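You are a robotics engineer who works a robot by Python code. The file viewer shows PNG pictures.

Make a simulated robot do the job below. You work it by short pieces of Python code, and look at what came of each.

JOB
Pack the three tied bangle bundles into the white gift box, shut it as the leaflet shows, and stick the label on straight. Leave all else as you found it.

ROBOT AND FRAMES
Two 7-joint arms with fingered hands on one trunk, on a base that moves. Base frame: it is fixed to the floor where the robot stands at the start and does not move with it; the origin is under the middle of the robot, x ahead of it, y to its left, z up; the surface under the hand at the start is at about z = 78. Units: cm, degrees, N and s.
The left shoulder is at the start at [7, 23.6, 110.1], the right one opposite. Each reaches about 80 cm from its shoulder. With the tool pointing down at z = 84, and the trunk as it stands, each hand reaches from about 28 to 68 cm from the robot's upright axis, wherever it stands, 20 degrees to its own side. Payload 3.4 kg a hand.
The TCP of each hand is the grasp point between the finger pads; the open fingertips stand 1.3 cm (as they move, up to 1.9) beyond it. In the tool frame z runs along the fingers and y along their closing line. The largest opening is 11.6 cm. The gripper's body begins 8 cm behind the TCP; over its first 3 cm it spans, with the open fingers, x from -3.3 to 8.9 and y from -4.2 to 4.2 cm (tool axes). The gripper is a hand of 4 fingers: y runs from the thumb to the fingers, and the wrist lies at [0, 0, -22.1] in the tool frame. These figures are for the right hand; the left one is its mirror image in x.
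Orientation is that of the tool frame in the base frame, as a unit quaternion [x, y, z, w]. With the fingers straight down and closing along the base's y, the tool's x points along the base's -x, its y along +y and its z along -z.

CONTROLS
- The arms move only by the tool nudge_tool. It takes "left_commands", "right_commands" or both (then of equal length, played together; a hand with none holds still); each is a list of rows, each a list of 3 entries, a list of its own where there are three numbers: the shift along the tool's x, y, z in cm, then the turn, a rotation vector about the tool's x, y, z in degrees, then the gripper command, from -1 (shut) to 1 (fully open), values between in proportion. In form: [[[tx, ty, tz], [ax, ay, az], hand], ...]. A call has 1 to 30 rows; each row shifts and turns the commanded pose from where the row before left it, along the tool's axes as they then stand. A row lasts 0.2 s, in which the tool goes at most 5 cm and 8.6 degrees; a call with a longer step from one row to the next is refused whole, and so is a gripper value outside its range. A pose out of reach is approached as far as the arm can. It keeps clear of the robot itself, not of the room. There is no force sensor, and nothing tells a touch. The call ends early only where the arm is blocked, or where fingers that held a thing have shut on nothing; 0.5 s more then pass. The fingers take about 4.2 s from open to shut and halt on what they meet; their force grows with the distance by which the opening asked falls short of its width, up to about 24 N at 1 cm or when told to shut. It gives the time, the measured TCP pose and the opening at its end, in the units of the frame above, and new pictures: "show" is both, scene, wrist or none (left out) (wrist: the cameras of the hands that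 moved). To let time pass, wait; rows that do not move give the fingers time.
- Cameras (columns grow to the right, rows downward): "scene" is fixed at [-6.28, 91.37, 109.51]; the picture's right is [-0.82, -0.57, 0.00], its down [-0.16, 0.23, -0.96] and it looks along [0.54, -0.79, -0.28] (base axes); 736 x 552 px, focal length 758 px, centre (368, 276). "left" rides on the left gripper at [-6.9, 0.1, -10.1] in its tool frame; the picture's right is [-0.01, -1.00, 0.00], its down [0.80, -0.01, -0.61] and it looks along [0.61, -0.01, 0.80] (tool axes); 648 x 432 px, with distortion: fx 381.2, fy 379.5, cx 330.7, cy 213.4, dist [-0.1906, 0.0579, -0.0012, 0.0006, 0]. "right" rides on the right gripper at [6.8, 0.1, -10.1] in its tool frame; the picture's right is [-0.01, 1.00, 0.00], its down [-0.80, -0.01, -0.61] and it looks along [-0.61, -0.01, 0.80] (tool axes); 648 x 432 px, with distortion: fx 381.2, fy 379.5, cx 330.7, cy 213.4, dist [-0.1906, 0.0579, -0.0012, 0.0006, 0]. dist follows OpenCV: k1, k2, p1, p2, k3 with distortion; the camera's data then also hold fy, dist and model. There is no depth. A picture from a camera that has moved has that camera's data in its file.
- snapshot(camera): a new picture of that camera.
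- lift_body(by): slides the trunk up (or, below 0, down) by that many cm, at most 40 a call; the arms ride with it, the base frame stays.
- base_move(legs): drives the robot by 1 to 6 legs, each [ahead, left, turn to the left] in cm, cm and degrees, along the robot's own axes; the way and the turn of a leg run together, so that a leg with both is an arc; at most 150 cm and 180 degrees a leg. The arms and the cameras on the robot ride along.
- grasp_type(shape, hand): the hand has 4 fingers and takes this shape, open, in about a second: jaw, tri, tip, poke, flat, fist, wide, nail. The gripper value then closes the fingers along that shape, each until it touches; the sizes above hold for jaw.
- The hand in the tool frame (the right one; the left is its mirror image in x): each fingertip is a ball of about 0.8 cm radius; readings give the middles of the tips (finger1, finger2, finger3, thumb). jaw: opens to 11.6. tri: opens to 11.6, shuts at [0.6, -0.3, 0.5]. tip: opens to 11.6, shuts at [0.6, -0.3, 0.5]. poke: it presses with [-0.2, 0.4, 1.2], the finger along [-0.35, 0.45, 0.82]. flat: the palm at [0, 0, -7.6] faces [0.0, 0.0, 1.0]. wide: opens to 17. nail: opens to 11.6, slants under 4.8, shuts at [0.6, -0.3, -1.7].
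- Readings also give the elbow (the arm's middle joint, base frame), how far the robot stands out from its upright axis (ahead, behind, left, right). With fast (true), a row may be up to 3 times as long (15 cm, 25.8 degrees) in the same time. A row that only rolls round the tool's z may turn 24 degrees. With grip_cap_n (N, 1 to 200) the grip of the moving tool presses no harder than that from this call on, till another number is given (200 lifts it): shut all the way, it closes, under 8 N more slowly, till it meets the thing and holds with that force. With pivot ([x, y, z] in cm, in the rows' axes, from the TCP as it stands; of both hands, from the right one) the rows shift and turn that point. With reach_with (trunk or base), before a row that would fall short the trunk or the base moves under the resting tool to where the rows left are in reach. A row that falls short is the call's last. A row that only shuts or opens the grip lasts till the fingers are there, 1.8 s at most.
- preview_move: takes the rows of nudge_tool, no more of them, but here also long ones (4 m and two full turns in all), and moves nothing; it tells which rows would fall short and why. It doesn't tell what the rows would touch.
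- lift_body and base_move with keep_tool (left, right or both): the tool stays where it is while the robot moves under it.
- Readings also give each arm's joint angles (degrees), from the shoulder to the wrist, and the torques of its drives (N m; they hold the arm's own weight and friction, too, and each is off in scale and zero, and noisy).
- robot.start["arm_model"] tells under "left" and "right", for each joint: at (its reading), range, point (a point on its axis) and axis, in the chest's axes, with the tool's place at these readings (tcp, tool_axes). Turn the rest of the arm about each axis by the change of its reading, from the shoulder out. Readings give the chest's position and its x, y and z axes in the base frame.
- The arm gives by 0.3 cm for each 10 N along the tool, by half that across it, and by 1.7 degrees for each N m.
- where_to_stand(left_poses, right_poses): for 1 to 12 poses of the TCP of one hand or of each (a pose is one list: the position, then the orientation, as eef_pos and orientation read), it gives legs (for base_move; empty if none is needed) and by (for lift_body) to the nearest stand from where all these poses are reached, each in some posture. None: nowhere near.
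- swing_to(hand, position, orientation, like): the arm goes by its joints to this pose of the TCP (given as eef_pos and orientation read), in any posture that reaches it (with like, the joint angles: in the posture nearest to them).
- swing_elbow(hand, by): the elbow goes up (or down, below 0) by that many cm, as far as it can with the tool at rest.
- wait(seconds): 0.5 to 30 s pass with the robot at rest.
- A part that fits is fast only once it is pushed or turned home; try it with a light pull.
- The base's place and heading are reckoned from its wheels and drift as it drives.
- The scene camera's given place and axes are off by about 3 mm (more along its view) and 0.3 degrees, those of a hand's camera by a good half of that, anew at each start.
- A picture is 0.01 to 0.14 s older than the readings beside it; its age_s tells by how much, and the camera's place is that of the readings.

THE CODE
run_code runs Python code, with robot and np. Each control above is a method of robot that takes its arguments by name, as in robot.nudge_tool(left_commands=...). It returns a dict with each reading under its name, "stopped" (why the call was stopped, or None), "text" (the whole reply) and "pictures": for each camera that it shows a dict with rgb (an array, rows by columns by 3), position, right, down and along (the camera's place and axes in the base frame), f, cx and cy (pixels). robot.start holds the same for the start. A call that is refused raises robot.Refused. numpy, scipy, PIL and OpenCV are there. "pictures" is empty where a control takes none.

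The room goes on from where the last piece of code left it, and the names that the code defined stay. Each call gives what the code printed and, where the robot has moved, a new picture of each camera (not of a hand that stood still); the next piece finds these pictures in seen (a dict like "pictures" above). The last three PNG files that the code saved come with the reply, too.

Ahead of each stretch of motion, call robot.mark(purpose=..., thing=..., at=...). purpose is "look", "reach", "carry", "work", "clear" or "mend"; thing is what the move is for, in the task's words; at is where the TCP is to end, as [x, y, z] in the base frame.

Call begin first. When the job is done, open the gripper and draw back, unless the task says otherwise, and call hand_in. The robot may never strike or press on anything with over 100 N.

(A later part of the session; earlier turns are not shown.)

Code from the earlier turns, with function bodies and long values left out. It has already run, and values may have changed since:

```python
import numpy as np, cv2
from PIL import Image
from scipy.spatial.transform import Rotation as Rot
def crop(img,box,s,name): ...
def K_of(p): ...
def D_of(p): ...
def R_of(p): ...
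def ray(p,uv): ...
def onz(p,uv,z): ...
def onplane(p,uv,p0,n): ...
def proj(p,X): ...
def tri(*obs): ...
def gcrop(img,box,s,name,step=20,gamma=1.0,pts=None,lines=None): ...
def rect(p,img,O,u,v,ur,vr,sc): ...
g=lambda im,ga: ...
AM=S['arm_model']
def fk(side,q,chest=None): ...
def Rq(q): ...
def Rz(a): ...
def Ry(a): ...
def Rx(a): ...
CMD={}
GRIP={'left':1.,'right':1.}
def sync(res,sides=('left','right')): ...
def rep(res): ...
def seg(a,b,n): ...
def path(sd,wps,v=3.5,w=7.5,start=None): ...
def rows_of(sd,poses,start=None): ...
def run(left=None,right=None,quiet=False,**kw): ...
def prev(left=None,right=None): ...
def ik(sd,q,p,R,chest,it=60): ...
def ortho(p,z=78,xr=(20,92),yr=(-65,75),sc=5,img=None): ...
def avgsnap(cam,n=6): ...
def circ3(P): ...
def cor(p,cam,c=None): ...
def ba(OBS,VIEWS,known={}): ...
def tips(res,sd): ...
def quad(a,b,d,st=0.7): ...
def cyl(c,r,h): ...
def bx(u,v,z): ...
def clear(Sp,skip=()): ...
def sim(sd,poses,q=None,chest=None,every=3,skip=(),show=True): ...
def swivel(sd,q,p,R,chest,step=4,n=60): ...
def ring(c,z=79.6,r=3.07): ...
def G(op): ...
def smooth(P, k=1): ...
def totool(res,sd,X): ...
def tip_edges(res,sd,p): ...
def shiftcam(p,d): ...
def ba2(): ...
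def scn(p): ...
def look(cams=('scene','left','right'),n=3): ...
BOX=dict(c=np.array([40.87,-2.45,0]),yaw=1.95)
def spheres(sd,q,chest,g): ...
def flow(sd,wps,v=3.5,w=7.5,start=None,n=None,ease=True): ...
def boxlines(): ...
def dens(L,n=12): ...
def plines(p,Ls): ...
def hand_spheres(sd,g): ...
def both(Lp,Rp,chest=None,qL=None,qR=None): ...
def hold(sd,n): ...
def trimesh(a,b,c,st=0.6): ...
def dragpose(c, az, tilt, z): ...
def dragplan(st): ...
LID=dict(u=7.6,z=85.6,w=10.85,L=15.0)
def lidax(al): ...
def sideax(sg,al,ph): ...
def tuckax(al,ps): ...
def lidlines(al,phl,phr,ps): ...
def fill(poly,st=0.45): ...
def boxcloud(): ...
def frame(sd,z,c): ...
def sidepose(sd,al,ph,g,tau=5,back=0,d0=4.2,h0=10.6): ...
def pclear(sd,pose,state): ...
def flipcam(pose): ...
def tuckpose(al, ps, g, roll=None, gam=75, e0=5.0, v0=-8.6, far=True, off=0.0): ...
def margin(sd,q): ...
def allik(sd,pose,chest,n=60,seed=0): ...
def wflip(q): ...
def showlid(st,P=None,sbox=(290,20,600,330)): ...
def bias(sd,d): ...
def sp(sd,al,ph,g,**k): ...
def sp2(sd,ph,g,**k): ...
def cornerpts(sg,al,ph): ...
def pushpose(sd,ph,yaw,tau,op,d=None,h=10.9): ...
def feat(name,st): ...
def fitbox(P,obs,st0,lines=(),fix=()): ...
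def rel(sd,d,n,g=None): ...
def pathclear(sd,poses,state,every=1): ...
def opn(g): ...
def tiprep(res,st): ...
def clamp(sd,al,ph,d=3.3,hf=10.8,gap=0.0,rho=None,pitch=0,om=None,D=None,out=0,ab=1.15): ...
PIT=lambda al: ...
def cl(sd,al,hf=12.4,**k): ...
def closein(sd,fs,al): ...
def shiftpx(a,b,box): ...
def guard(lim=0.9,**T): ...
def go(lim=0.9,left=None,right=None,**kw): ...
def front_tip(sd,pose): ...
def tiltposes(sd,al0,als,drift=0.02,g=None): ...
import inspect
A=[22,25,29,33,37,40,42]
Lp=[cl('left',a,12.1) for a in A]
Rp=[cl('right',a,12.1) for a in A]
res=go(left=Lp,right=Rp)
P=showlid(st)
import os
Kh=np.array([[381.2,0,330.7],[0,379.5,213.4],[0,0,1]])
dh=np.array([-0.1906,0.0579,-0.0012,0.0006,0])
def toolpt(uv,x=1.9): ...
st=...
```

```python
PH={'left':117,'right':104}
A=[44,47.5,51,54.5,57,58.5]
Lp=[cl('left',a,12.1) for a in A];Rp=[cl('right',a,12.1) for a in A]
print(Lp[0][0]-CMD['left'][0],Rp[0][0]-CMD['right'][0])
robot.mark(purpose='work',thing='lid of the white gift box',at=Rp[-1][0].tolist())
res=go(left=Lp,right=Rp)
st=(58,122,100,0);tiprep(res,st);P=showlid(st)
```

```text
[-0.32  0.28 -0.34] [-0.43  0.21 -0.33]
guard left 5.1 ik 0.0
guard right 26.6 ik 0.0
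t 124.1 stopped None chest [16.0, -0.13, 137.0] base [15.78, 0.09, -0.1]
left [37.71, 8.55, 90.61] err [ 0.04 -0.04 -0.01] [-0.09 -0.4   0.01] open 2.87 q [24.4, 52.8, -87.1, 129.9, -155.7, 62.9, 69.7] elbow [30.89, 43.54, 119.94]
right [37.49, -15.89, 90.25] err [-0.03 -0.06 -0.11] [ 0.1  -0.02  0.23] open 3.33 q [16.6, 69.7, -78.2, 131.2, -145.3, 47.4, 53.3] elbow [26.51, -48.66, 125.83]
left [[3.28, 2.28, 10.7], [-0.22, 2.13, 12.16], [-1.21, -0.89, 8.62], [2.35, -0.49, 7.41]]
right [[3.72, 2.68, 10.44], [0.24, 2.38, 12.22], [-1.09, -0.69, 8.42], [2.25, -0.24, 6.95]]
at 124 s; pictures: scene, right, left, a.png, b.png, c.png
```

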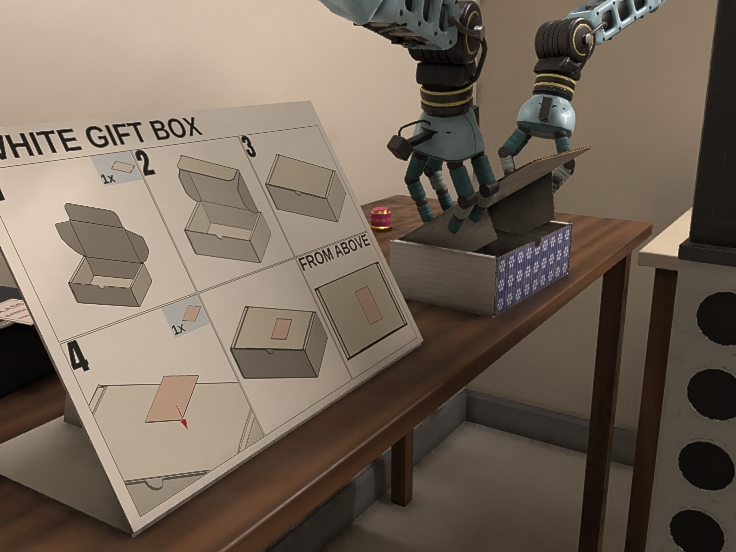

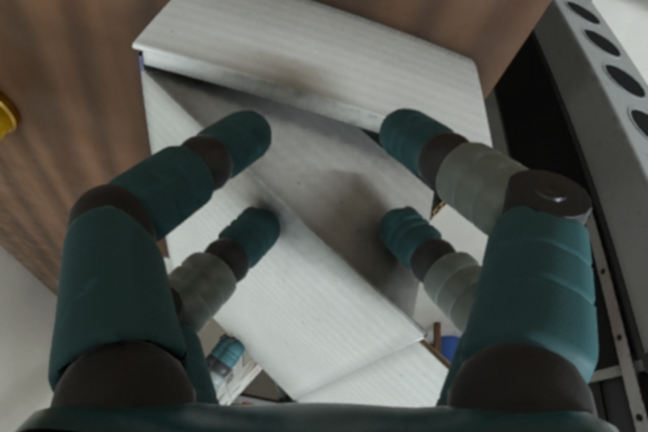

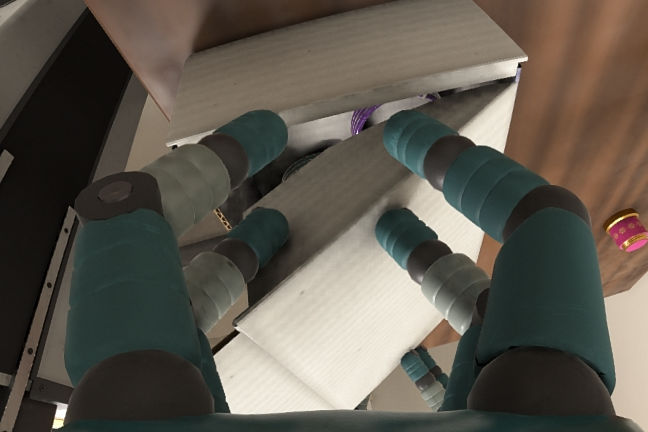

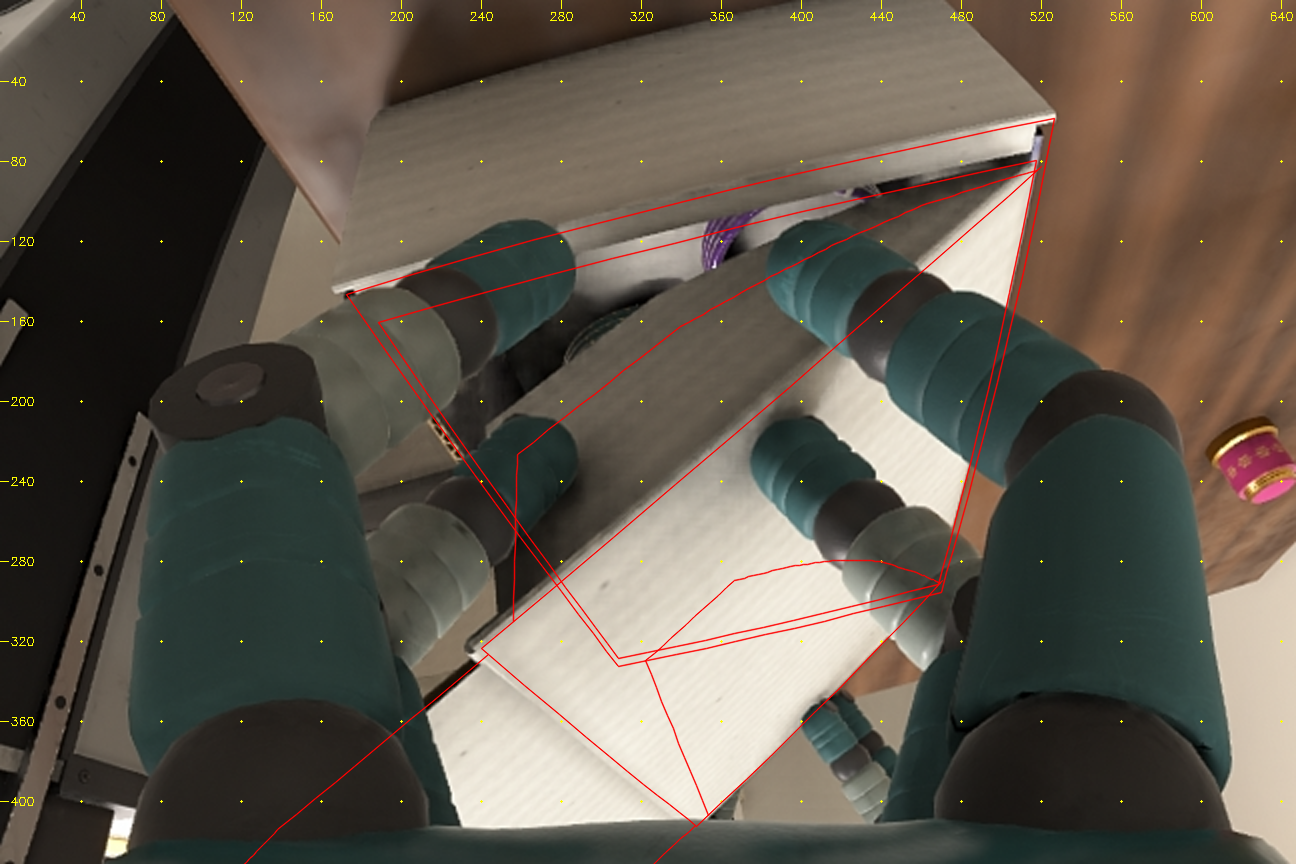

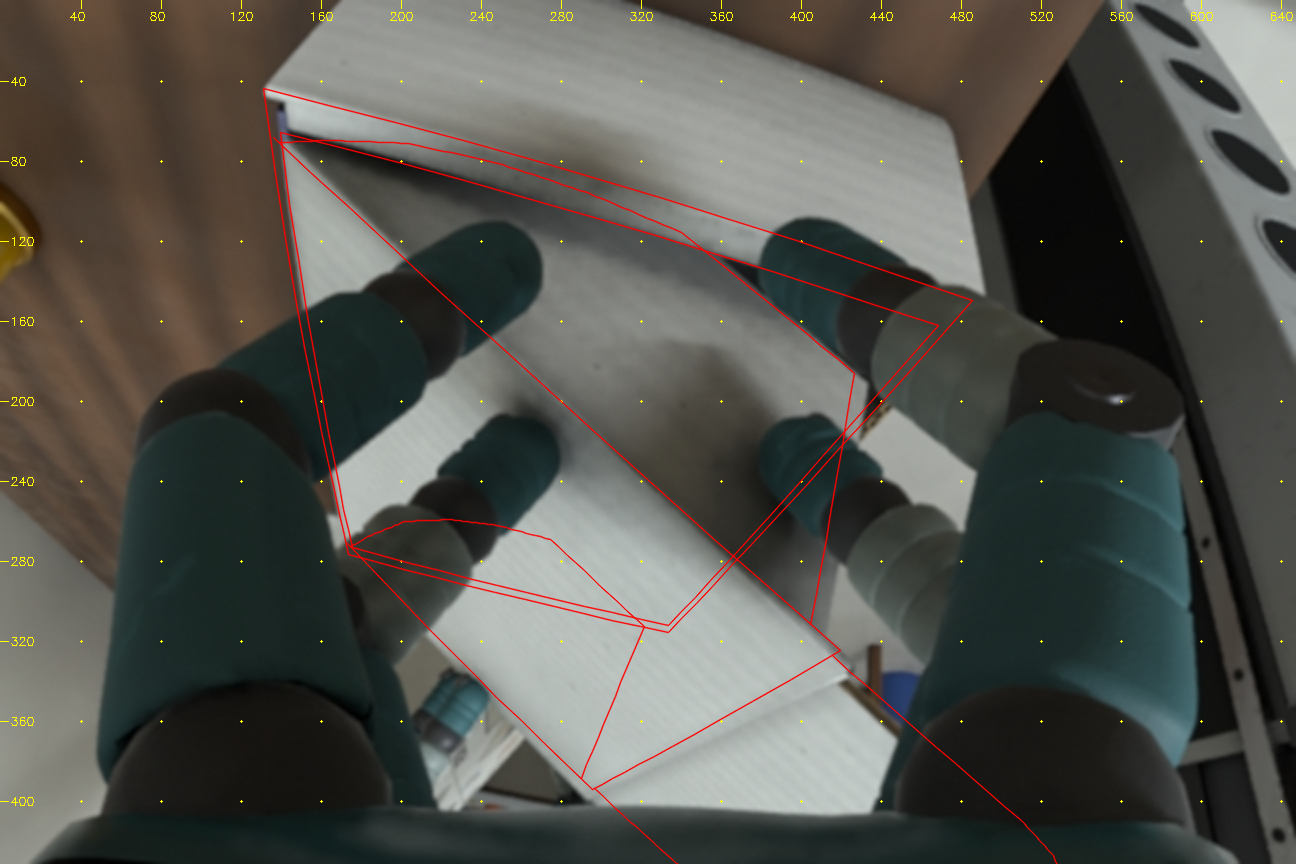

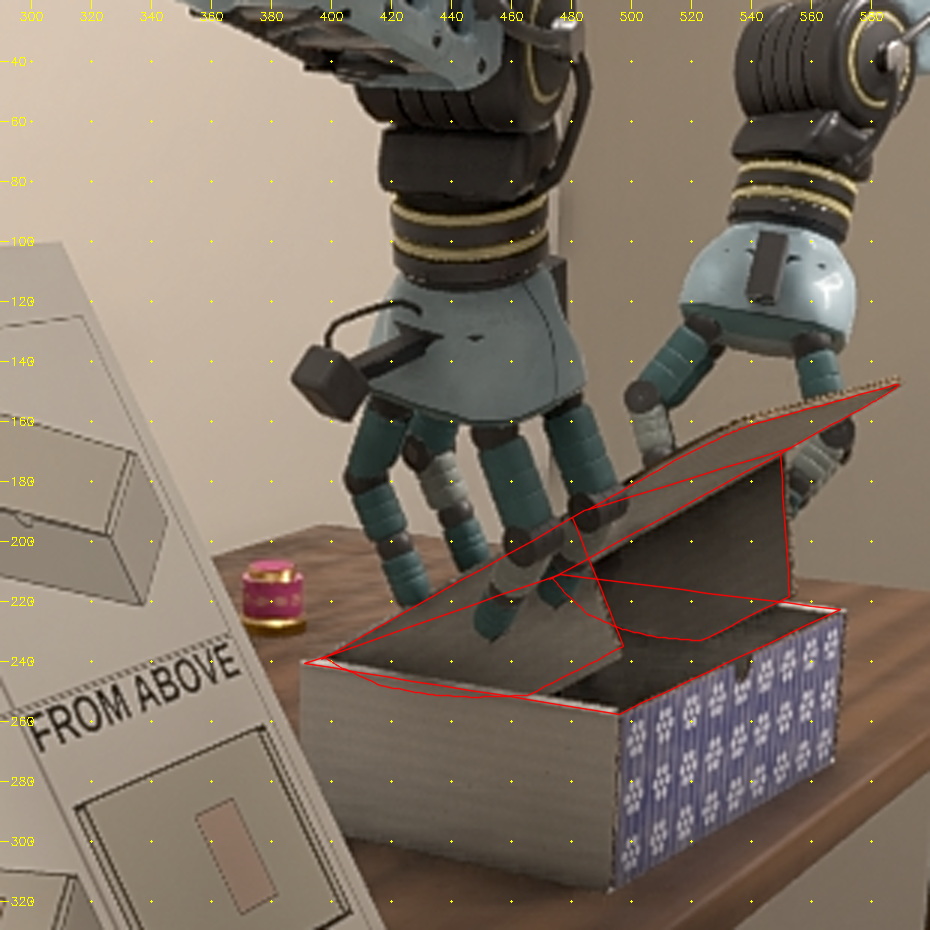

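```python
LID['z']=85.7
st=fitbox(P,[('left','FLT',(166,143)),('left','BLT',(527,58)),('left','FLB',(189,54)),('left','LTL',(234,325)),('right','BRT',(132,45)),('right','FRB',(474,60)),('right','LTR',(424,333)),('right','RF0',(415,309)),('right','RF1',(433,190)),('scene','FLT',(495,258)),('scene','FRT',(571,223)),('scene','BLT',(391,240)),('scene','RF1',(553,219)),('scene','LF1',(496,232)),('left','LF1',(246,215))],st)
tiprep(res,st)
def d2(a): a=np.radians(a);return np.array([-np.sin(a),np.cos(a)])
def knuck(op): return np.interp(op,[0,2.15,4.8,7.8,11.6],[3.8,4.3,5.0,5.5,5.5]),np.interp(op,[0,2.15,4.8,7.8,11.6],[-3.3,-3.6,-3.9,-4.1,-4.1])
def hpose(sd,uz,v,p,op,yaw=0,rho=0):
    # TCP at (u,z), fingers pointing toward the robot by p, camera to the hand's own side
    sg=1 if sd=='left' else -1
    R=Rz(BOX['yaw'])@Ry(p)@Rz(yaw)@Rx(-sg*rho)@frame(sd,np.array([0,0,-1.]),np.array([0,sg,0.]))
    return bx(uz[0],v,uz[1]),R,G(op)
from scipy.optimize import brentq
def straddle(al,ps,s,op,gap=0.0,rr=0.93,lift=0.0):
    H=np.array([LID['u'],LID['z']]);C=H+15*d2(al);th=al+ps;E=C+6.85*d2(th);D=op+1.6;ky,kz=knuck(op);sl=np.degrees(np.arctan2(D/2-ky,0.5-kz))
    def T(p):
        tf=180-sl-p
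        if s>=0: return E+s*d2(tf)-(0.85+gap)*d2(tf+90)
        arc=np.radians(max(tf-th,0))*rr
        if -s<arc: return E-(0.85+(rr-0.85)*(-s/arc)+gap)*d2(tf+90+np.degrees(s/rr))
        return E+(s+arc)*d2(th)-(rr+gap)*d2(th+90)
    far=lambda p:T(p)+D*d2(270-p)
    p=brentq(lambda p:(far(p)-H)@d2(al+90)+rr+lift,-50,45)
    return (T(p)+far(p))/2-0.5*d2(180-p),p,T(p),(far(p)-H)@d2(al)
TAB=[(58,0,1.0,11.6),(58,10,1.0,11.6),(58,20,1.0,11.6),(58,30,.9,11.6),(58,40,.5,11.6),(58,50,0,11.6),(58,60,-.7,11.6),(58,70,-1.4,11.2),(58,80,-2.0,10.6),(58,90,-2.4,9.6),(59,100,-2.7,8.6),(61,107,-2.9,7.6),(65,106,-2.9,6.8),(69,104,-3.0,6.0),(72,102,-3.3,5.5)]
for a in TAB:
    c,p,T,hf=straddle(*a);print(a,c,round(p,1),T,round(hf,1))
RP=[hpose('right',straddle(*a)[0],-3,straddle(*a)[1],a[3]) for a in TAB]
print(np.degrees(Rot.from_matrix(RP[0][1]@CMD['right'][1].T).as_rotvec()))
Q=sim('right',RP,every=1,skip=('lid','box'))
```

```text
box [38.44 -3.42 -1.42] state [ 58.03 115.72  98.77   0.  ] res [ 2.7  0.7 -0.5 -0.1 -0.8  0.1  0.7 -0.6  5.9  1.4 -2.4 -0.9  2.6 -2.6 -3.6  8.9 -0.6 -0.1  0.7  0.   0.2  0.3  0.1  0.8  1.8 -0.9  0.7  6.   0.2
  0.3]
left [[3.13, 2.33, 10.6], [-0.38, 2.16, 12.03], [-1.33, -0.87, 8.48], [2.24, -0.44, 7.3]]
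right [[3.87, 2.57, 10.08], [0.41, 2.29, 11.89], [-0.98, -0.78, 8.1], [2.35, -0.34, 6.61]]
(58, 0, 1.0, 11.6) [-5.98 94.78] 24.0 [-12.21  97.  ] 9.7
(58, 10, 1.0, 11.6) [-6.3  94.21] 18.3 [-12.72  95.81] 9.8
(58, 20, 1.0, 11.6) [-6.48 93.58] 12.7 [-13.03  94.55] 9.7
(58, 30, 0.9, 11.6) [-6.48 92.95] 7.9 [-13.09  93.36] 9.6
(58, 40, 0.5, 11.6) [-6.25 92.43] 4.9 [-12.87  92.49] 9.2
(58, 50, 0, 11.6) [-5.83 91.93] 3.0 [-12.45  91.77] 8.7
(58, 60, -0.7, 11.6) [-5.02 91.4 ] 2.8 [-11.64  91.23] 7.7
(58, 70, -1.4, 11.2) [-4.07 90.87] 2.4 [-10.48  90.64] 6.8
(58, 80, -2.0, 10.6) [-3.29 90.54] 2.2 [-9.41 90.28] 6.3
(58, 90, -2.4, 9.6) [-2.93 90.41] 0.4 [-8.53 89.95] 6.4
(59, 100, -2.7, 8.6) [-2.71 90.18] -2.5 [-7.78 89.45] 6.6
(61, 107, -2.9, 7.6) [-2.85 89.91] -7.3 [-7.35 88.83] 7.2
(65, 106, -2.9, 6.8) [-3.76 89.34] -16.9 [-7.63 87.64] 8.4
(69, 104, -3.0, 6.0) [-4.77 88.74] -27.7 [-7.9  86.53] 9.8
(72, 102, -3.3, 5.5) [-5.36 88.31] -33.1 [-8.06 85.96] 10.5
[-21.49  29.27 -13.3 ]
0 [32.39 -6.28 94.78] e0.0 [  24   32  -75  121 -124   99   82] elb [ 34. -36. 115.] hand ('leaflet', 25.4) arm ('leaflet', 26.5)
1 [32.07 -6.27 94.21] e0.0 [  24   33  -78  124 -132   97   85] elb [ 33. -36. 115.] hand ('leaflet', 25.4) arm ('leaflet', 27.2)
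2 [31.89 -6.26 93.58] e0.0 [  23   34  -81  126 -139   96   87] elb [ 33. -37. 115.] hand ('leaflet', 25.4) arm ('leaflet', 27.9)
3 [31.89 -6.26 92.95] e0.0 [  22   34  -84  128 -146   95   89] elb [ 32. -37. 115.] hand ('pots', 25.3) arm ('leaflet', 28.5)
4 [32.12 -6.27 92.43] e0.0 [  22   34  -86  128 -151   95   90] elb [ 32. -37. 115.] hand ('pots', 25.0) arm ('leaflet', 28.7)
5 [32.54 -6.28 91.93] e0.0 [  22   34  -87  127 -153   94   91] elb [ 32. -37. 115.] hand ('pots', 24.5) arm ('leaflet', 28.7)
6 [33.35 -6.3  91.4 ] e0.0 [  23   34  -87  126 -152   93   90] elb [ 32. -37. 115.] hand ('pots', 23.5) arm ('leaflet', 28.3)
7 [34.31 -6.32 90.87] e0.0 [  23   34  -86  124 -152   92   89] elb [ 32. -37. 115.] hand ('pots', 22.7) arm ('leaflet', 27.8)
8 [35.08 -6.34 90.54] e0.0 [  24   34  -86  123 -152   91   88] elb [ 33. -37. 115.] hand ('pots', 22.2) arm ('leaflet', 27.5)
9 [35.44 -6.35 90.41] e0.0 [  24   34  -86  123 -154   91   88] elb [ 33. -37. 115.] hand ('pots', 22.3) arm ('leaflet', 27.6)
10 [35.66 -6.36 90.18] e0.0 [  23   34  -88  123 -158   90   90] elb [ 32. -37. 115.] hand ('pots', 22.5) arm ('leaflet', 27.9)
11 [35.52 -6.35 89.91] e0.0 [  25   34  -93  124 -164   90   94] elb [ 33. -37. 115.] hand ('pots', 23.2) arm ('leaflet', 28.6)
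12 [34.61 -6.33 89.34] e0.0 [  50   23 -125  124 -164   88  124] elb [ 42. -32. 119.] hand ('pots', 24.5) arm ('leaflet', 30.2)
13 [33.6  -6.31 88.74] e0.0 [  58    4 -142  121 -164   94  147] elb [ 45. -24. 121.] hand ('leaflet', 25.3) arm ('leaflet', 32.1)
14 [33.01 -6.29 88.31] e0.1 [  57   -3 -147  117 -164   99  154] elb [ 44. -21. 120.] hand ('leaflet', 25.4) arm ('leaflet', 32.8)
at 124 s; pictures: none, as the robot has not moved
```

```python
from scipy.spatial.transform import Slerp
O,eh,n,v=lidax(58)
def tipsof(sd,pose):
    y=0.8+opn(pose[2])/2;return np.array([pose[0]+pose[1]@[a,b*y,0.5] for a,b in ((1.9,1),(-1.9,1),(-1.9,-1),(1.9,-1))])
def anh(T,sg,al=58):
    O,eh,n,v=lidax(al);C=O+sg*LID['w']*v;return np.array([((t-C)@(sg*v),(t-C)@n,(t-C)@eh) for t in T])
c,p,T,hf=straddle(58,0,1.1,11.6,gap=0.9,lift=0.08)
End=hpose('right',c,-3,p,11.6);R0=CMD['right'][1];op0=opn(GRIP['right'])
a0=anh(tipsof('right',(CMD['right'][0],R0,GRIP['right'])),-1)[2];a1=anh(tipsof('right',End),-1)[2];print(a0,a1)
eu=Rot.from_matrix(Rz(-BOX['yaw'])@R0@frame('right',np.array([0,0,-1.]),np.array([0,-1,0.])).T).as_euler('YZX',degrees=True);print(eu)
Rp=[];N=21
for i in range(1,N+1):
    op=min(11.6,op0+0.55*i);pp=np.interp(i,[0,16],[eu[0],p]);yw=np.interp(i,[0,6,14,19],[eu[1],eu[1],11,0]);ro=np.interp(i,[0,6,15,17],[eu[2],17,3,0])
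    a=np.interp(i,[0,16,17,18,19,20,21],[a0[0],a0[0],-2.2,-4.4,-6.8,-8.8,a1[0]]);nn=np.interp(i,[0,15],[a0[1],a1[1]]);h=np.interp(i,[0,15],[a0[2],a1[2]])
    R=hpose('right',(0,0),0,pp,op,yaw=yw,rho=ro)[1];Tt=O-LID['w']*v-a*v+nn*n+h*eh
    Rp.append((Tt-R@[-1.9,-(0.8+op/2),0.5],R,G(op)))
for i in range(0,N,2):print(i,Rp[i][0],anh(tipsof('right',Rp[i]),-1).round(1).tolist())
pathclear('right',Rp,(58,88,88,0))
L0=CMD['left'][0];RL0=CMD['left'][1]
LE=hpose('left',(8.62+5.3,84.3),1.5,0,9.0)
sl=Slerp([0,1],Rot.from_matrix([RL0,LE[1]]))
Lp=[(L0+np.array([0.2*i,0.2*i,0.08*i]),RL0,G(2.87+0.3*i)) for i in range(1,7)]
Lp+=flow('left',[(L0+[5.5,1.0,2.6],sl(0.55).as_matrix(),G(6)),(bx(11.5,6.5,90.8),sl(1).as_matrix(),G(8)),(LE[0]+[1.0,0.5,2.0],LE[1],G(9)),(LE[0]+[0.1,0,0],LE[1],G(9))],start=Lp[-1],n=14)
pathclear('left',Lp,(58,88,88,0))
Q=sim('left',Lp,skip=('lid','box'));Q=sim('right',Rp,skip=('lid','box'));both(Lp,Rp);prev(left=Lp,right=Rp)
```

```text
[-1.04 -0.88  8.19] [-9.8  -1.01 10.63]
[-8.15 16.23 20.09]
0 [ 37.11 -15.89  90.5 ] [[3.9, 2.7, 10.9], [0.5, 2.3, 12.4], [-1.0, -0.9, 8.4], [2.4, -0.5, 6.8]]
2 [ 36.29 -16.03  90.84] [[4.2, 3.0, 12.3], [0.8, 2.6, 13.8], [-1.0, -0.9, 8.7], [2.4, -0.5, 7.2]]
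4 [ 35.48 -16.17  91.26] [[4.6, 3.2, 13.9], [1.1, 2.8, 15.3], [-1.0, -0.9, 9.0], [2.4, -0.4, 7.6]]
6 [ 34.66 -16.26  91.78] [[4.8, 3.2, 15.5], [1.3, 2.8, 16.8], [-1.0, -0.9, 9.3], [2.5, -0.5, 8.0]]
8 [ 33.85 -16.29  92.43] [[5.0, 3.1, 17.3], [1.4, 2.7, 18.4], [-1.0, -1.0, 9.7], [2.6, -0.6, 8.5]]
10 [ 33.08 -16.29  93.15] [[5.1, 2.7, 19.1], [1.4, 2.4, 20.1], [-1.0, -1.0, 10.0], [2.6, -0.7, 9.0]]
12 [ 32.37 -16.26  93.94] [[5.1, 2.1, 20.8], [1.4, 1.9, 21.7], [-1.0, -1.0, 10.3], [2.7, -0.8, 9.5]]
14 [ 31.65 -16.03  94.83] [[4.7, 1.4, 22.8], [1.0, 1.3, 23.4], [-1.0, -1.0, 10.6], [2.7, -0.9, 10.0]]
16 [ 31.59 -14.36  95.21] [[2.6, 0.9, 23.4], [-1.2, 0.9, 23.6], [-2.2, -1.0, 10.6], [1.6, -1.1, 10.3]]
18 [31.56 -9.26 95.28] [[-3.0, 0.9, 23.7], [-6.8, 0.9, 23.7], [-6.8, -1.0, 10.6], [-3.0, -1.0, 10.6]]
20 [31.63 -6.26 95.28] [[-6.0, 0.9, 23.7], [-9.8, 0.9, 23.7], [-9.8, -1.0, 10.6], [-6.0, -1.0, 10.6]]
  right lid [0.1 0.1 0.1 0.1 0.2 0.1 0.1 0.2 0.2 0.2 0.2 0.2 0.2 0.2 0.2 0.2 0.2 0.2 0.2 0.2 0.2]
  right R [-0.4 -0.3  0.   0.6  0.6  0.6  0.6  0.6  0.6  0.6  0.6  0.7  0.6  0.6  0.7  0.7  1.1  0.4  2.4  4.3  5.3]
  right tuck [1.4 1.4 1.5 1.6 1.7 1.7 1.7 1.6 1.5 1.4 1.5 1.6 1.8 2.  2.1 2.  1.2 0.9 0.9 0.9 0.9]
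  right box [3.4 3.5 3.6 3.7 3.8 3.9 4.1 4.2 4.4 4.6 4.8 4.9 5.1 5.3 5.5 5.7 5.6 5.7 6.5 7.6 8.2]
  left lid [0.2 0.4 0.5 0.7 0.8 1.  0.5 0.2 1.2 1.8 2.2 2.5 2.6 2.6 2.6 2.2 1.6 1.2 0.8 0.4]
  left L [-0.6 -0.7 -0.5 -0.3 -0.1  0.2  0.2  0.2  1.2  1.8  2.3  2.8  2.6  3.1  3.9  4.7  5.7  6.5  6.8  6.8]
  left tuck [ 0.6  0.8  1.   1.2  1.4  1.6  1.6  2.3  3.7  4.9  6.   7.2  8.4  9.6 10.7 12.  13.1 13.8 13.7 13.5]
  left box [3.6 3.7 3.9 4.1 4.2 4.2 4.7 5.5 6.2 6.2 5.9 5.3 4.7 4.3 3.4 2.4 1.6 1.2 0.8 0.3]
  left leaf [ 4.9  4.7  4.5  4.3  4.1  3.9  3.8  3.7  3.4  3.1  3.5  5.   6.9  9.  10.8 12.7 14.5 15.8 16.2 16.3]
0 [37.87  8.79 90.7 ] e0.0 [  25   53  -87  130 -154   63   69] elb [ 31.  44. 120.] hand ('leaflet', 4.9) arm ('leaflet', 11.6)
3 [38.47  9.39 90.94] e0.0 [  26   54  -86  130 -153   62   68] elb [ 31.  44. 121.] hand ('leaflet', 4.3) arm ('leaflet', 10.9)
6 [39.56  9.79 91.59] e0.0 [  27   54  -85  130 -150   65   68] elb [ 31.  44. 121.] hand ('leaflet', 3.8) arm ('leaflet', 10.5)
9 [44.02  9.37 93.18] e0.0 [  34   45  -81  124 -140   79   72] elb [ 35.  41. 120.] hand ('leaflet', 3.1) arm ('leaflet', 10.1)
12 [48.34  5.1  91.82] e0.0 [  38   30  -80  108 -138   85   72] elb [ 39.  35. 118.] hand ('leaflet', 6.9) arm ('leaflet', 8.4)
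15 [51.94  0.57 89.25] e0.0 [  40   16  -80   89 -137   84   70] elb [ 41.  28. 117.] hand ('pots', 7.4) arm ('leaflet', 7.5)
18 [52.96 -2.14 85.05] e0.0 [  39    7  -82   74 -139   77   67] elb [ 40.  24. 116.] hand ('pots', 3.9) arm ('leaflet', 7.3)
19 [52.5  -2.27 84.3 ] e0.0 [  39    7  -82   73 -139   76   67] elb [ 40.  24. 116.] hand ('pots', 4.1) arm ('leaflet', 7.2)
0 [ 37.11 -15.89  90.5 ] e0.0 [  17   69  -78  131 -142   49   53] elb [ 27. -48. 125.] hand ('pots', 26.8) arm ('pots', 36.7)
3 [ 35.88 -16.1   91.04] e0.0 [  19   69  -78  132 -135   54   51] elb [ 27. -48. 125.] hand ('pots', 27.4) arm ('pots', 36.5)
6 [ 34.66 -16.26  91.78] e0.0 [  21   68  -78  132 -130   60   52] elb [ 28. -48. 125.] hand ('pots', 27.9) arm ('pots', 36.6)
9 [ 33.46 -16.29  92.78] e0.0 [  23   65  -77  133 -127   69   56] elb [ 29. -47. 124.] hand ('pots', 28.3) arm ('pots', 37.1)
12 [ 32.37 -16.26  93.94] e0.0 [  24   61  -77  133 -123   78   61] elb [ 30. -46. 123.] hand ('pots', 28.8) arm ('pots', 37.4)
15 [ 31.62 -15.78  95.13] e0.0 [  26   56  -77  132 -119   87   68] elb [ 31. -45. 122.] hand ('pots', 29.0) arm ('leaflet', 36.2)
18 [31.56 -9.26 95.28] e0.0 [  27   40  -78  126 -122   95   83] elb [ 34. -39. 117.] hand ('pots', 27.0) arm ('leaflet', 29.7)
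20 [31.63 -6.26 95.28] e0.0 [  28   33  -79  123 -123   96   86] elb [ 35. -36. 116.] hand ('leaflet', 25.5) arm ('leaflet', 26.9)
hand-hand [18.1 18.3 18.4 18.7 18.9 19.1 19.3 19.7 19.9 19.7 18.8 17.5 15.9 14.6 13.2 11.8 10.2  8.9  7.6  6.8  6.5]
left every row is in reach
left fingertips at the last pose, as now bent (base frame): [[50.4, -0.4, 83.8], [50.1, -4.1, 83.8], [54.8, -4.3, 83.8], [54.8, -0.5, 83.8]]
right every row is in reach
right fingertips at the last pose, as now bent (base frame): [[29.1, -8.1, 95.8], [29.1, -4.3, 96.0], [33.7, -4.4, 93.8], [33.5, -8.2, 93.9]]
at 124 s; pictures: scene
```

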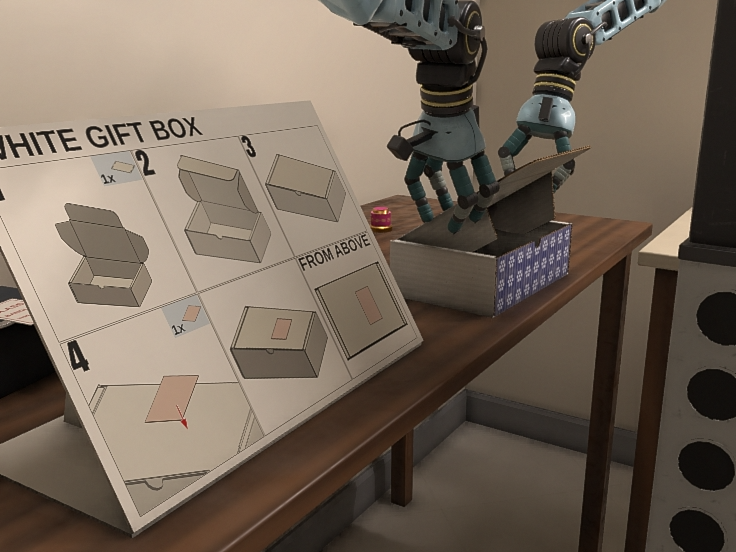

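```python
robot.mark(purpose='reach',thing='front tuck flap of the white gift box',at=Rp[-1][0].tolist())
res=go(left=Lp,right=Rp)
st=(58,88,88,0);tiprep(res,st);P=showlid(st,sbox=(320,40,630,350))
```

```text
guard left 3.1 ik 0.0
guard right 25.5 ik 0.0
time_s: 128.8
left_eef_pos: [53.08, -2.26, 86.33]
left_orientation: [-0.687, 0.725, 0.036, -0.017]
left_opening: 9.13
left_shape: jaw
left_fingertips: [[-1.85, 5.48, 0.55], [1.84, 5.32, 0.48], [1.85, -5.32, 0.47], [-1.94, -5.32, 0.46]]
left_joint angles: [40.8, 5.7, -79.8, 71.9, -134.7, 81.9, 62.9]
left_joint torques: [9.87, -2.84, 2.7, 2.65, 0.04, -0.17, 0.13]
left_elbow: [41.27, 23.39, 116.41]
right_eef_pos: [31.47, -8.5, 95.23]
right_orientation: [-0.686, 0.698, 0.146, -0.144]
right_opening: 11.57
right_shape: jaw
right_fingertips: [[1.93, 6.59, 0.55], [-1.92, 6.0, 0.55], [-1.86, -6.58, 0.56], [1.91, -6.6, 0.46]]
right_joint angles: [26.8, 37.7, -78.6, 125.7, -123.2, 96.0, 83.8]
right_joint torques: [5.29, 0.22, 2.48, 2.99, 0.3, -0.02, -0.1]
right_elbow: [33.82, -38.58, 116.29]
left joints allow a turn about the tool's z of: [250.0, -120.0]
right joints allow a turn about the tool's z of: [110.0, -270.0]
trunk travel left (down, up): [-87.9, 6.1]
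robot x, y, heading: [15.79, 0.07, -0.1]
stands out: [44.8, 26.3, 30.0, 44.8]
chest position: [16.11, -0.25, 137.1]
chest axes: [[1.0, -0.0016, -0.0026], [0.0016, 1.0, 0.0019], [0.0026, -0.0019, 1.0]]
stopped in row 21 (left hand): the arm was blocked; the commanded pose is now the measured one
t 128.8 stopped stopped in row 21 (left hand): the arm was blocked; the commanded pose is now the measured one chest [16.11, -0.25, 137.1] base [15.79, 0.07, -0.1]
left [53.08, -2.26, 86.33] err [0.58 0.01 2.03] [ 1.59  4.28 -1.67] open 9.13 q [40.8, 5.7, -79.8, 71.9, -134.7, 81.9, 62.9] elbow [41.27, 23.39, 116.41]
right [31.47, -8.5, 95.23] err [-0.16 -2.24 -0.05] [-0.04  0.19  0.43] open 11.57 q [26.8, 37.7, -78.6, 125.7, -123.2, 96.0, 83.8] elbow [33.82, -38.58, 116.29]
left [[-7.36, -1.28, -1.03], [-11.05, -1.28, -1.1], [-11.36, -6.23, -10.51], [-7.57, -6.38, -10.55]]
right [[-3.68, 1.06, 23.73], [-7.53, 1.0, 23.17], [-7.56, -0.82, 10.72], [-3.79, -0.94, 10.69]]
at 129 s; pictures: scene, right, left, a.png, b.png, c.png
```

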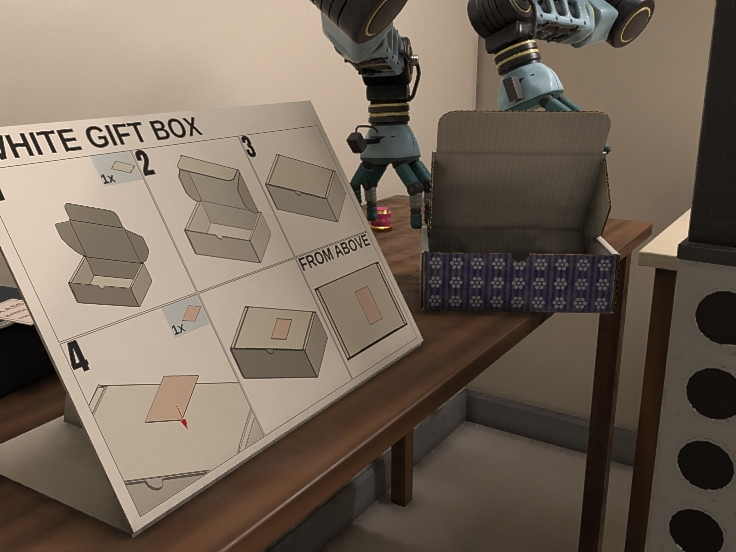

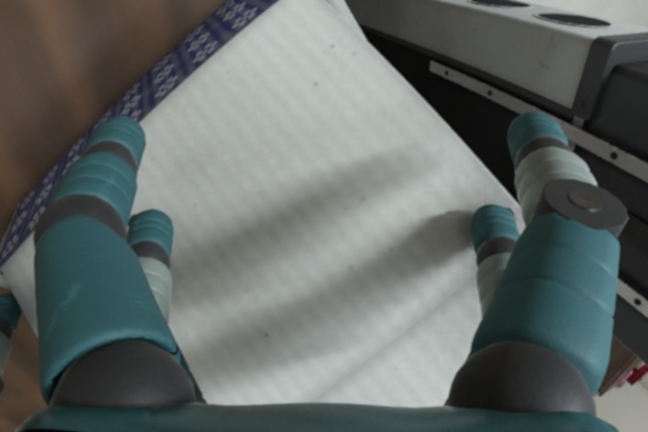

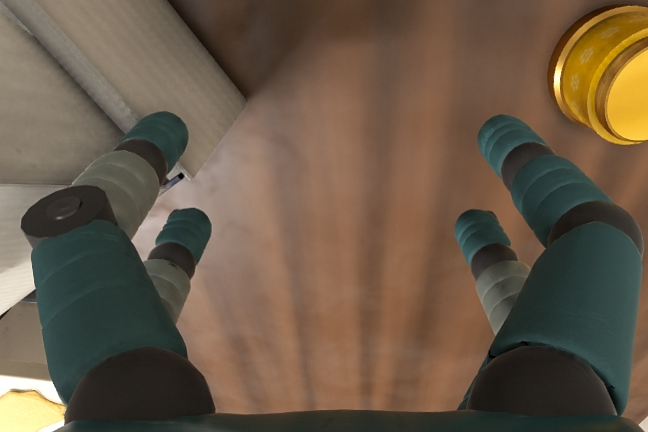

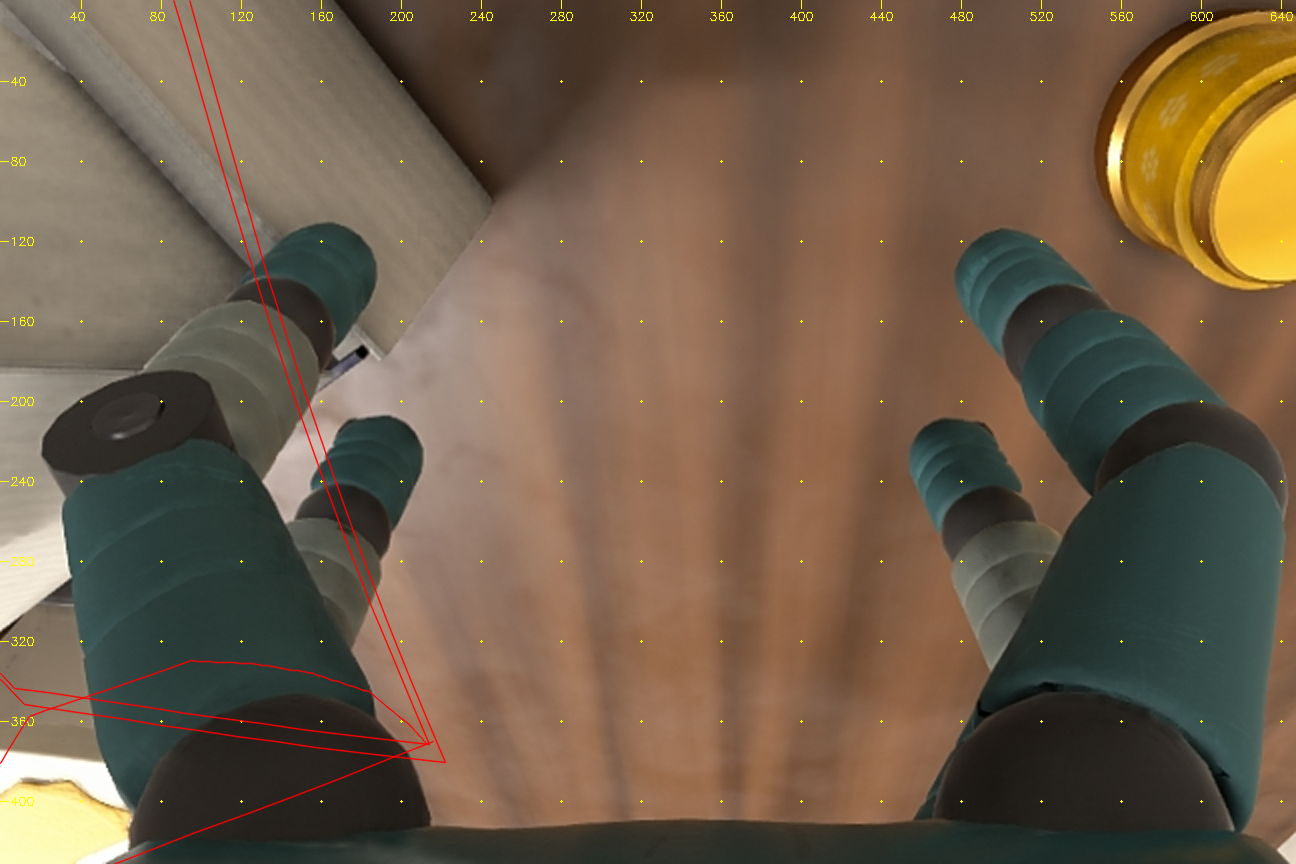

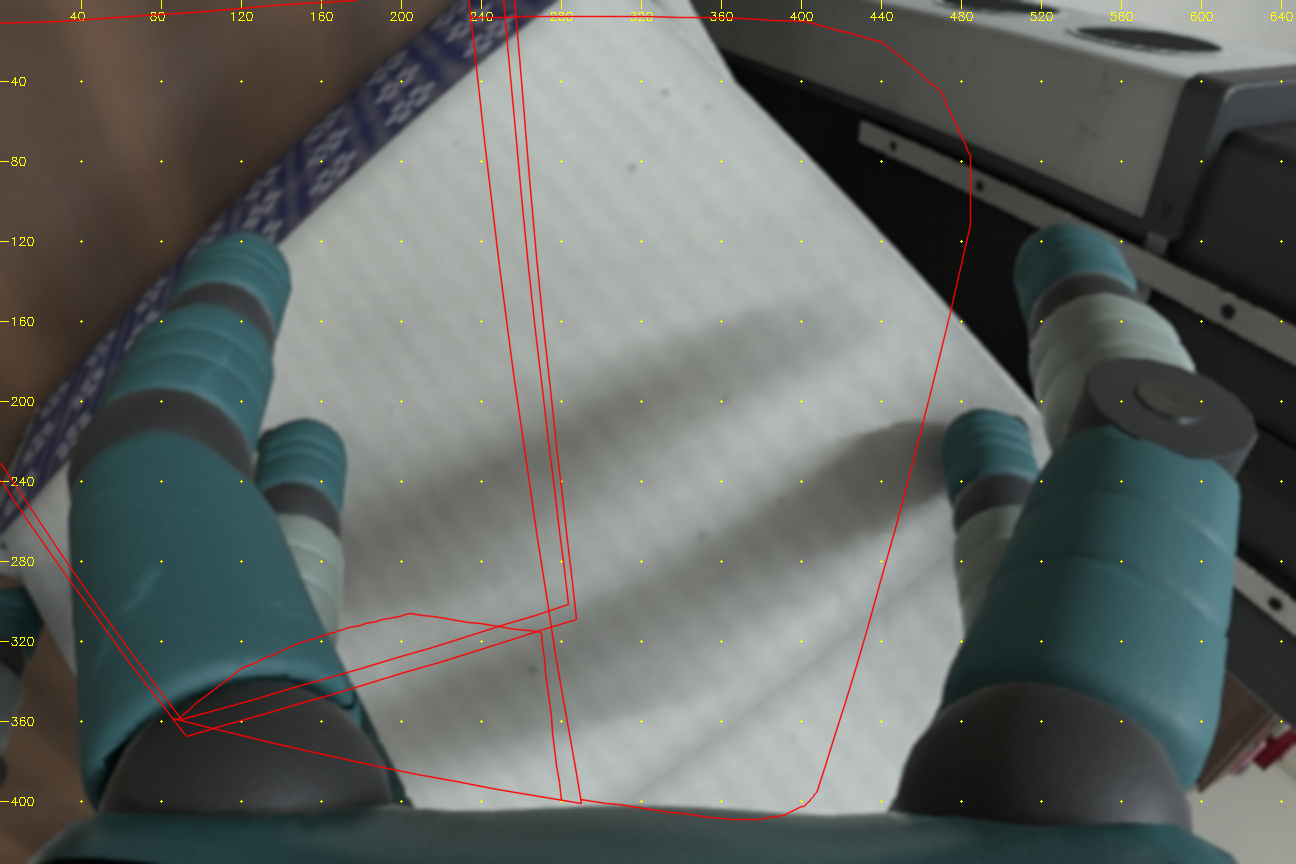

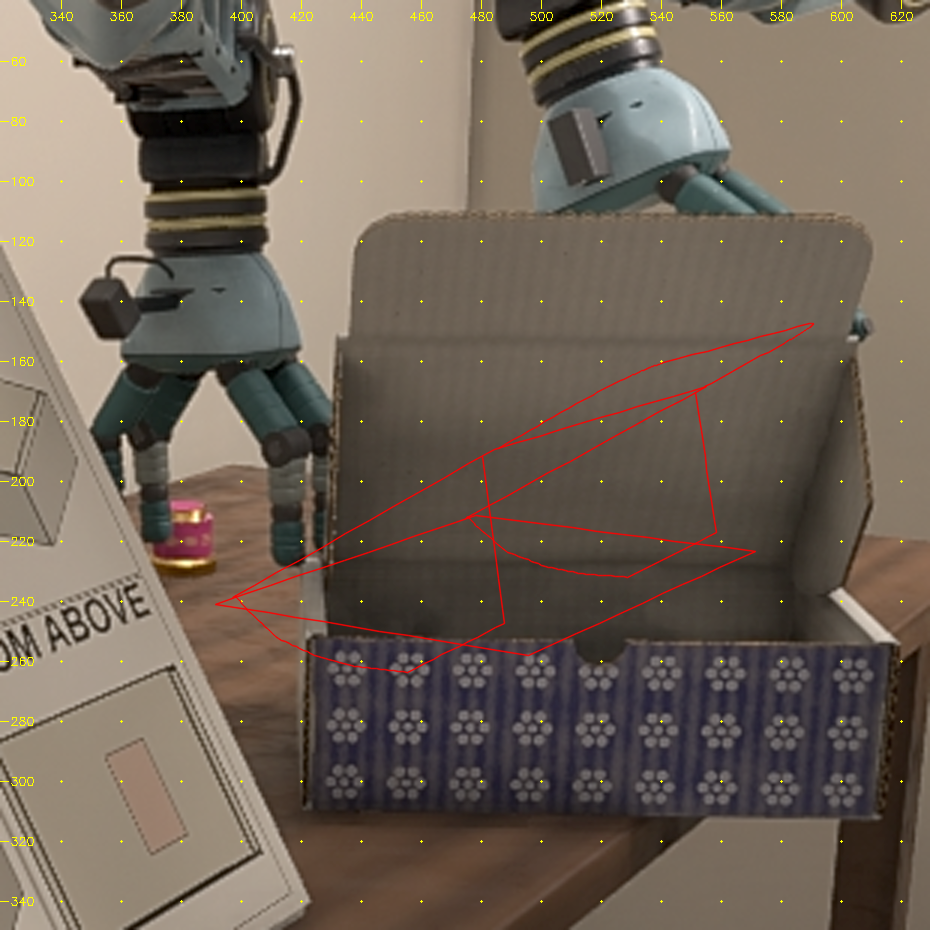

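```python
P30=P
BOX['c']=np.array([34.,3,0]);BOX['yaw']=-65
obs=[('scene','FLT',(421.5,251)),('scene','FRT',(619,254)),('scene','FLB',(420.5,309)),('scene','FRB',(615,312)),('scene','BLT',(421.5,226)),('scene','LTL',(432,152)),('scene','LTR',(605,152)),('left','BLT',(191,179)),('left','BLB',(246,100))]
st=fitbox(P,obs,(45,88,88,0));st=fitbox(P,obs,st)
tiprep(res,st)
B=Rz(BOX['yaw'])
for sd in ('left','right'):print(sd,tips(res,sd).round(2).tolist(),((tips(res,sd)-BOX['c'])@B).round(2).tolist())
print([ (k,feat(k,st).round(1)) for k in ('FLB','FRB','BRB','BLB')])
print('table edge',[onz(P['scene'],uv,78).round(1) for uv in [(654,222),(620,248),(546,312),(512,342),(400,437),(300,522)]])
P=showlid(st,P,sbox=(340,60,670,370))
```

```text
box [ 33.53  -1.51 -59.49] state [38.4 88.  88.   0. ] res [ 0.3  0.7  0.2  0.6  0.2  0.4 -1.3  1.3  0.4 -0.7  0.8 -0.7  1.4  0.4  0.4 -1.2  0.3  1.2]
box [ 33.53  -1.51 -59.48] state [38.4 88.  88.   0. ] res [ 0.3  0.7  0.2  0.6  0.3  0.4 -1.2  1.3  0.4 -0.7  0.9 -0.7  1.4  0.4  0.4 -1.2  0.3  1.2]
left [[2.01, 0.93, 1.43], [0.1, -1.52, -0.56], [8.94, -5.63, -4.83], [11.04, -3.23, -2.79]]
right [[0.76, -3.92, 11.79], [-1.71, -1.42, 13.46], [-11.5, -3.04, 5.73], [-9.58, -5.63, 3.78]]
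left [[47.68, -0.11, 86.24], [47.65, -3.8, 86.21], [58.24, -4.37, 85.41], [58.45, -0.59, 85.52]] [[5.98, 12.91, 86.24], [9.14, 11.0, 86.21], [15.01, 19.84, 85.41], [11.86, 21.94, 85.52]]
right [[25.18, -10.32, 97.37], [25.79, -6.48, 97.13], [37.3, -6.74, 92.07], [37.3, -10.51, 92.16]] [[3.35, -11.66, 97.37], [0.35, -9.19, 97.13], [6.42, 0.6, 92.07], [9.67, -1.32, 92.16]]
[('FLB', array([40.1, 11.2, 78. ])), ('FRB', array([19.2, -1.1, 78. ])), ('BRB', array([ 27. , -14.3,  78. ])), ('BLB', array([47.9, -2. , 78. ]))]
table edge [array([ 29.5, -59.9,  78. ]), array([ 28.7, -35.4,  78. ]), array([26.4,  3.2, 78. ]), array([25.7, 15.3, 78. ]), array([24.3, 41.4, 78. ]), array([23.5, 55.8, 78. ])]
at 129 s; pictures: a.png, b.png, c.png
```

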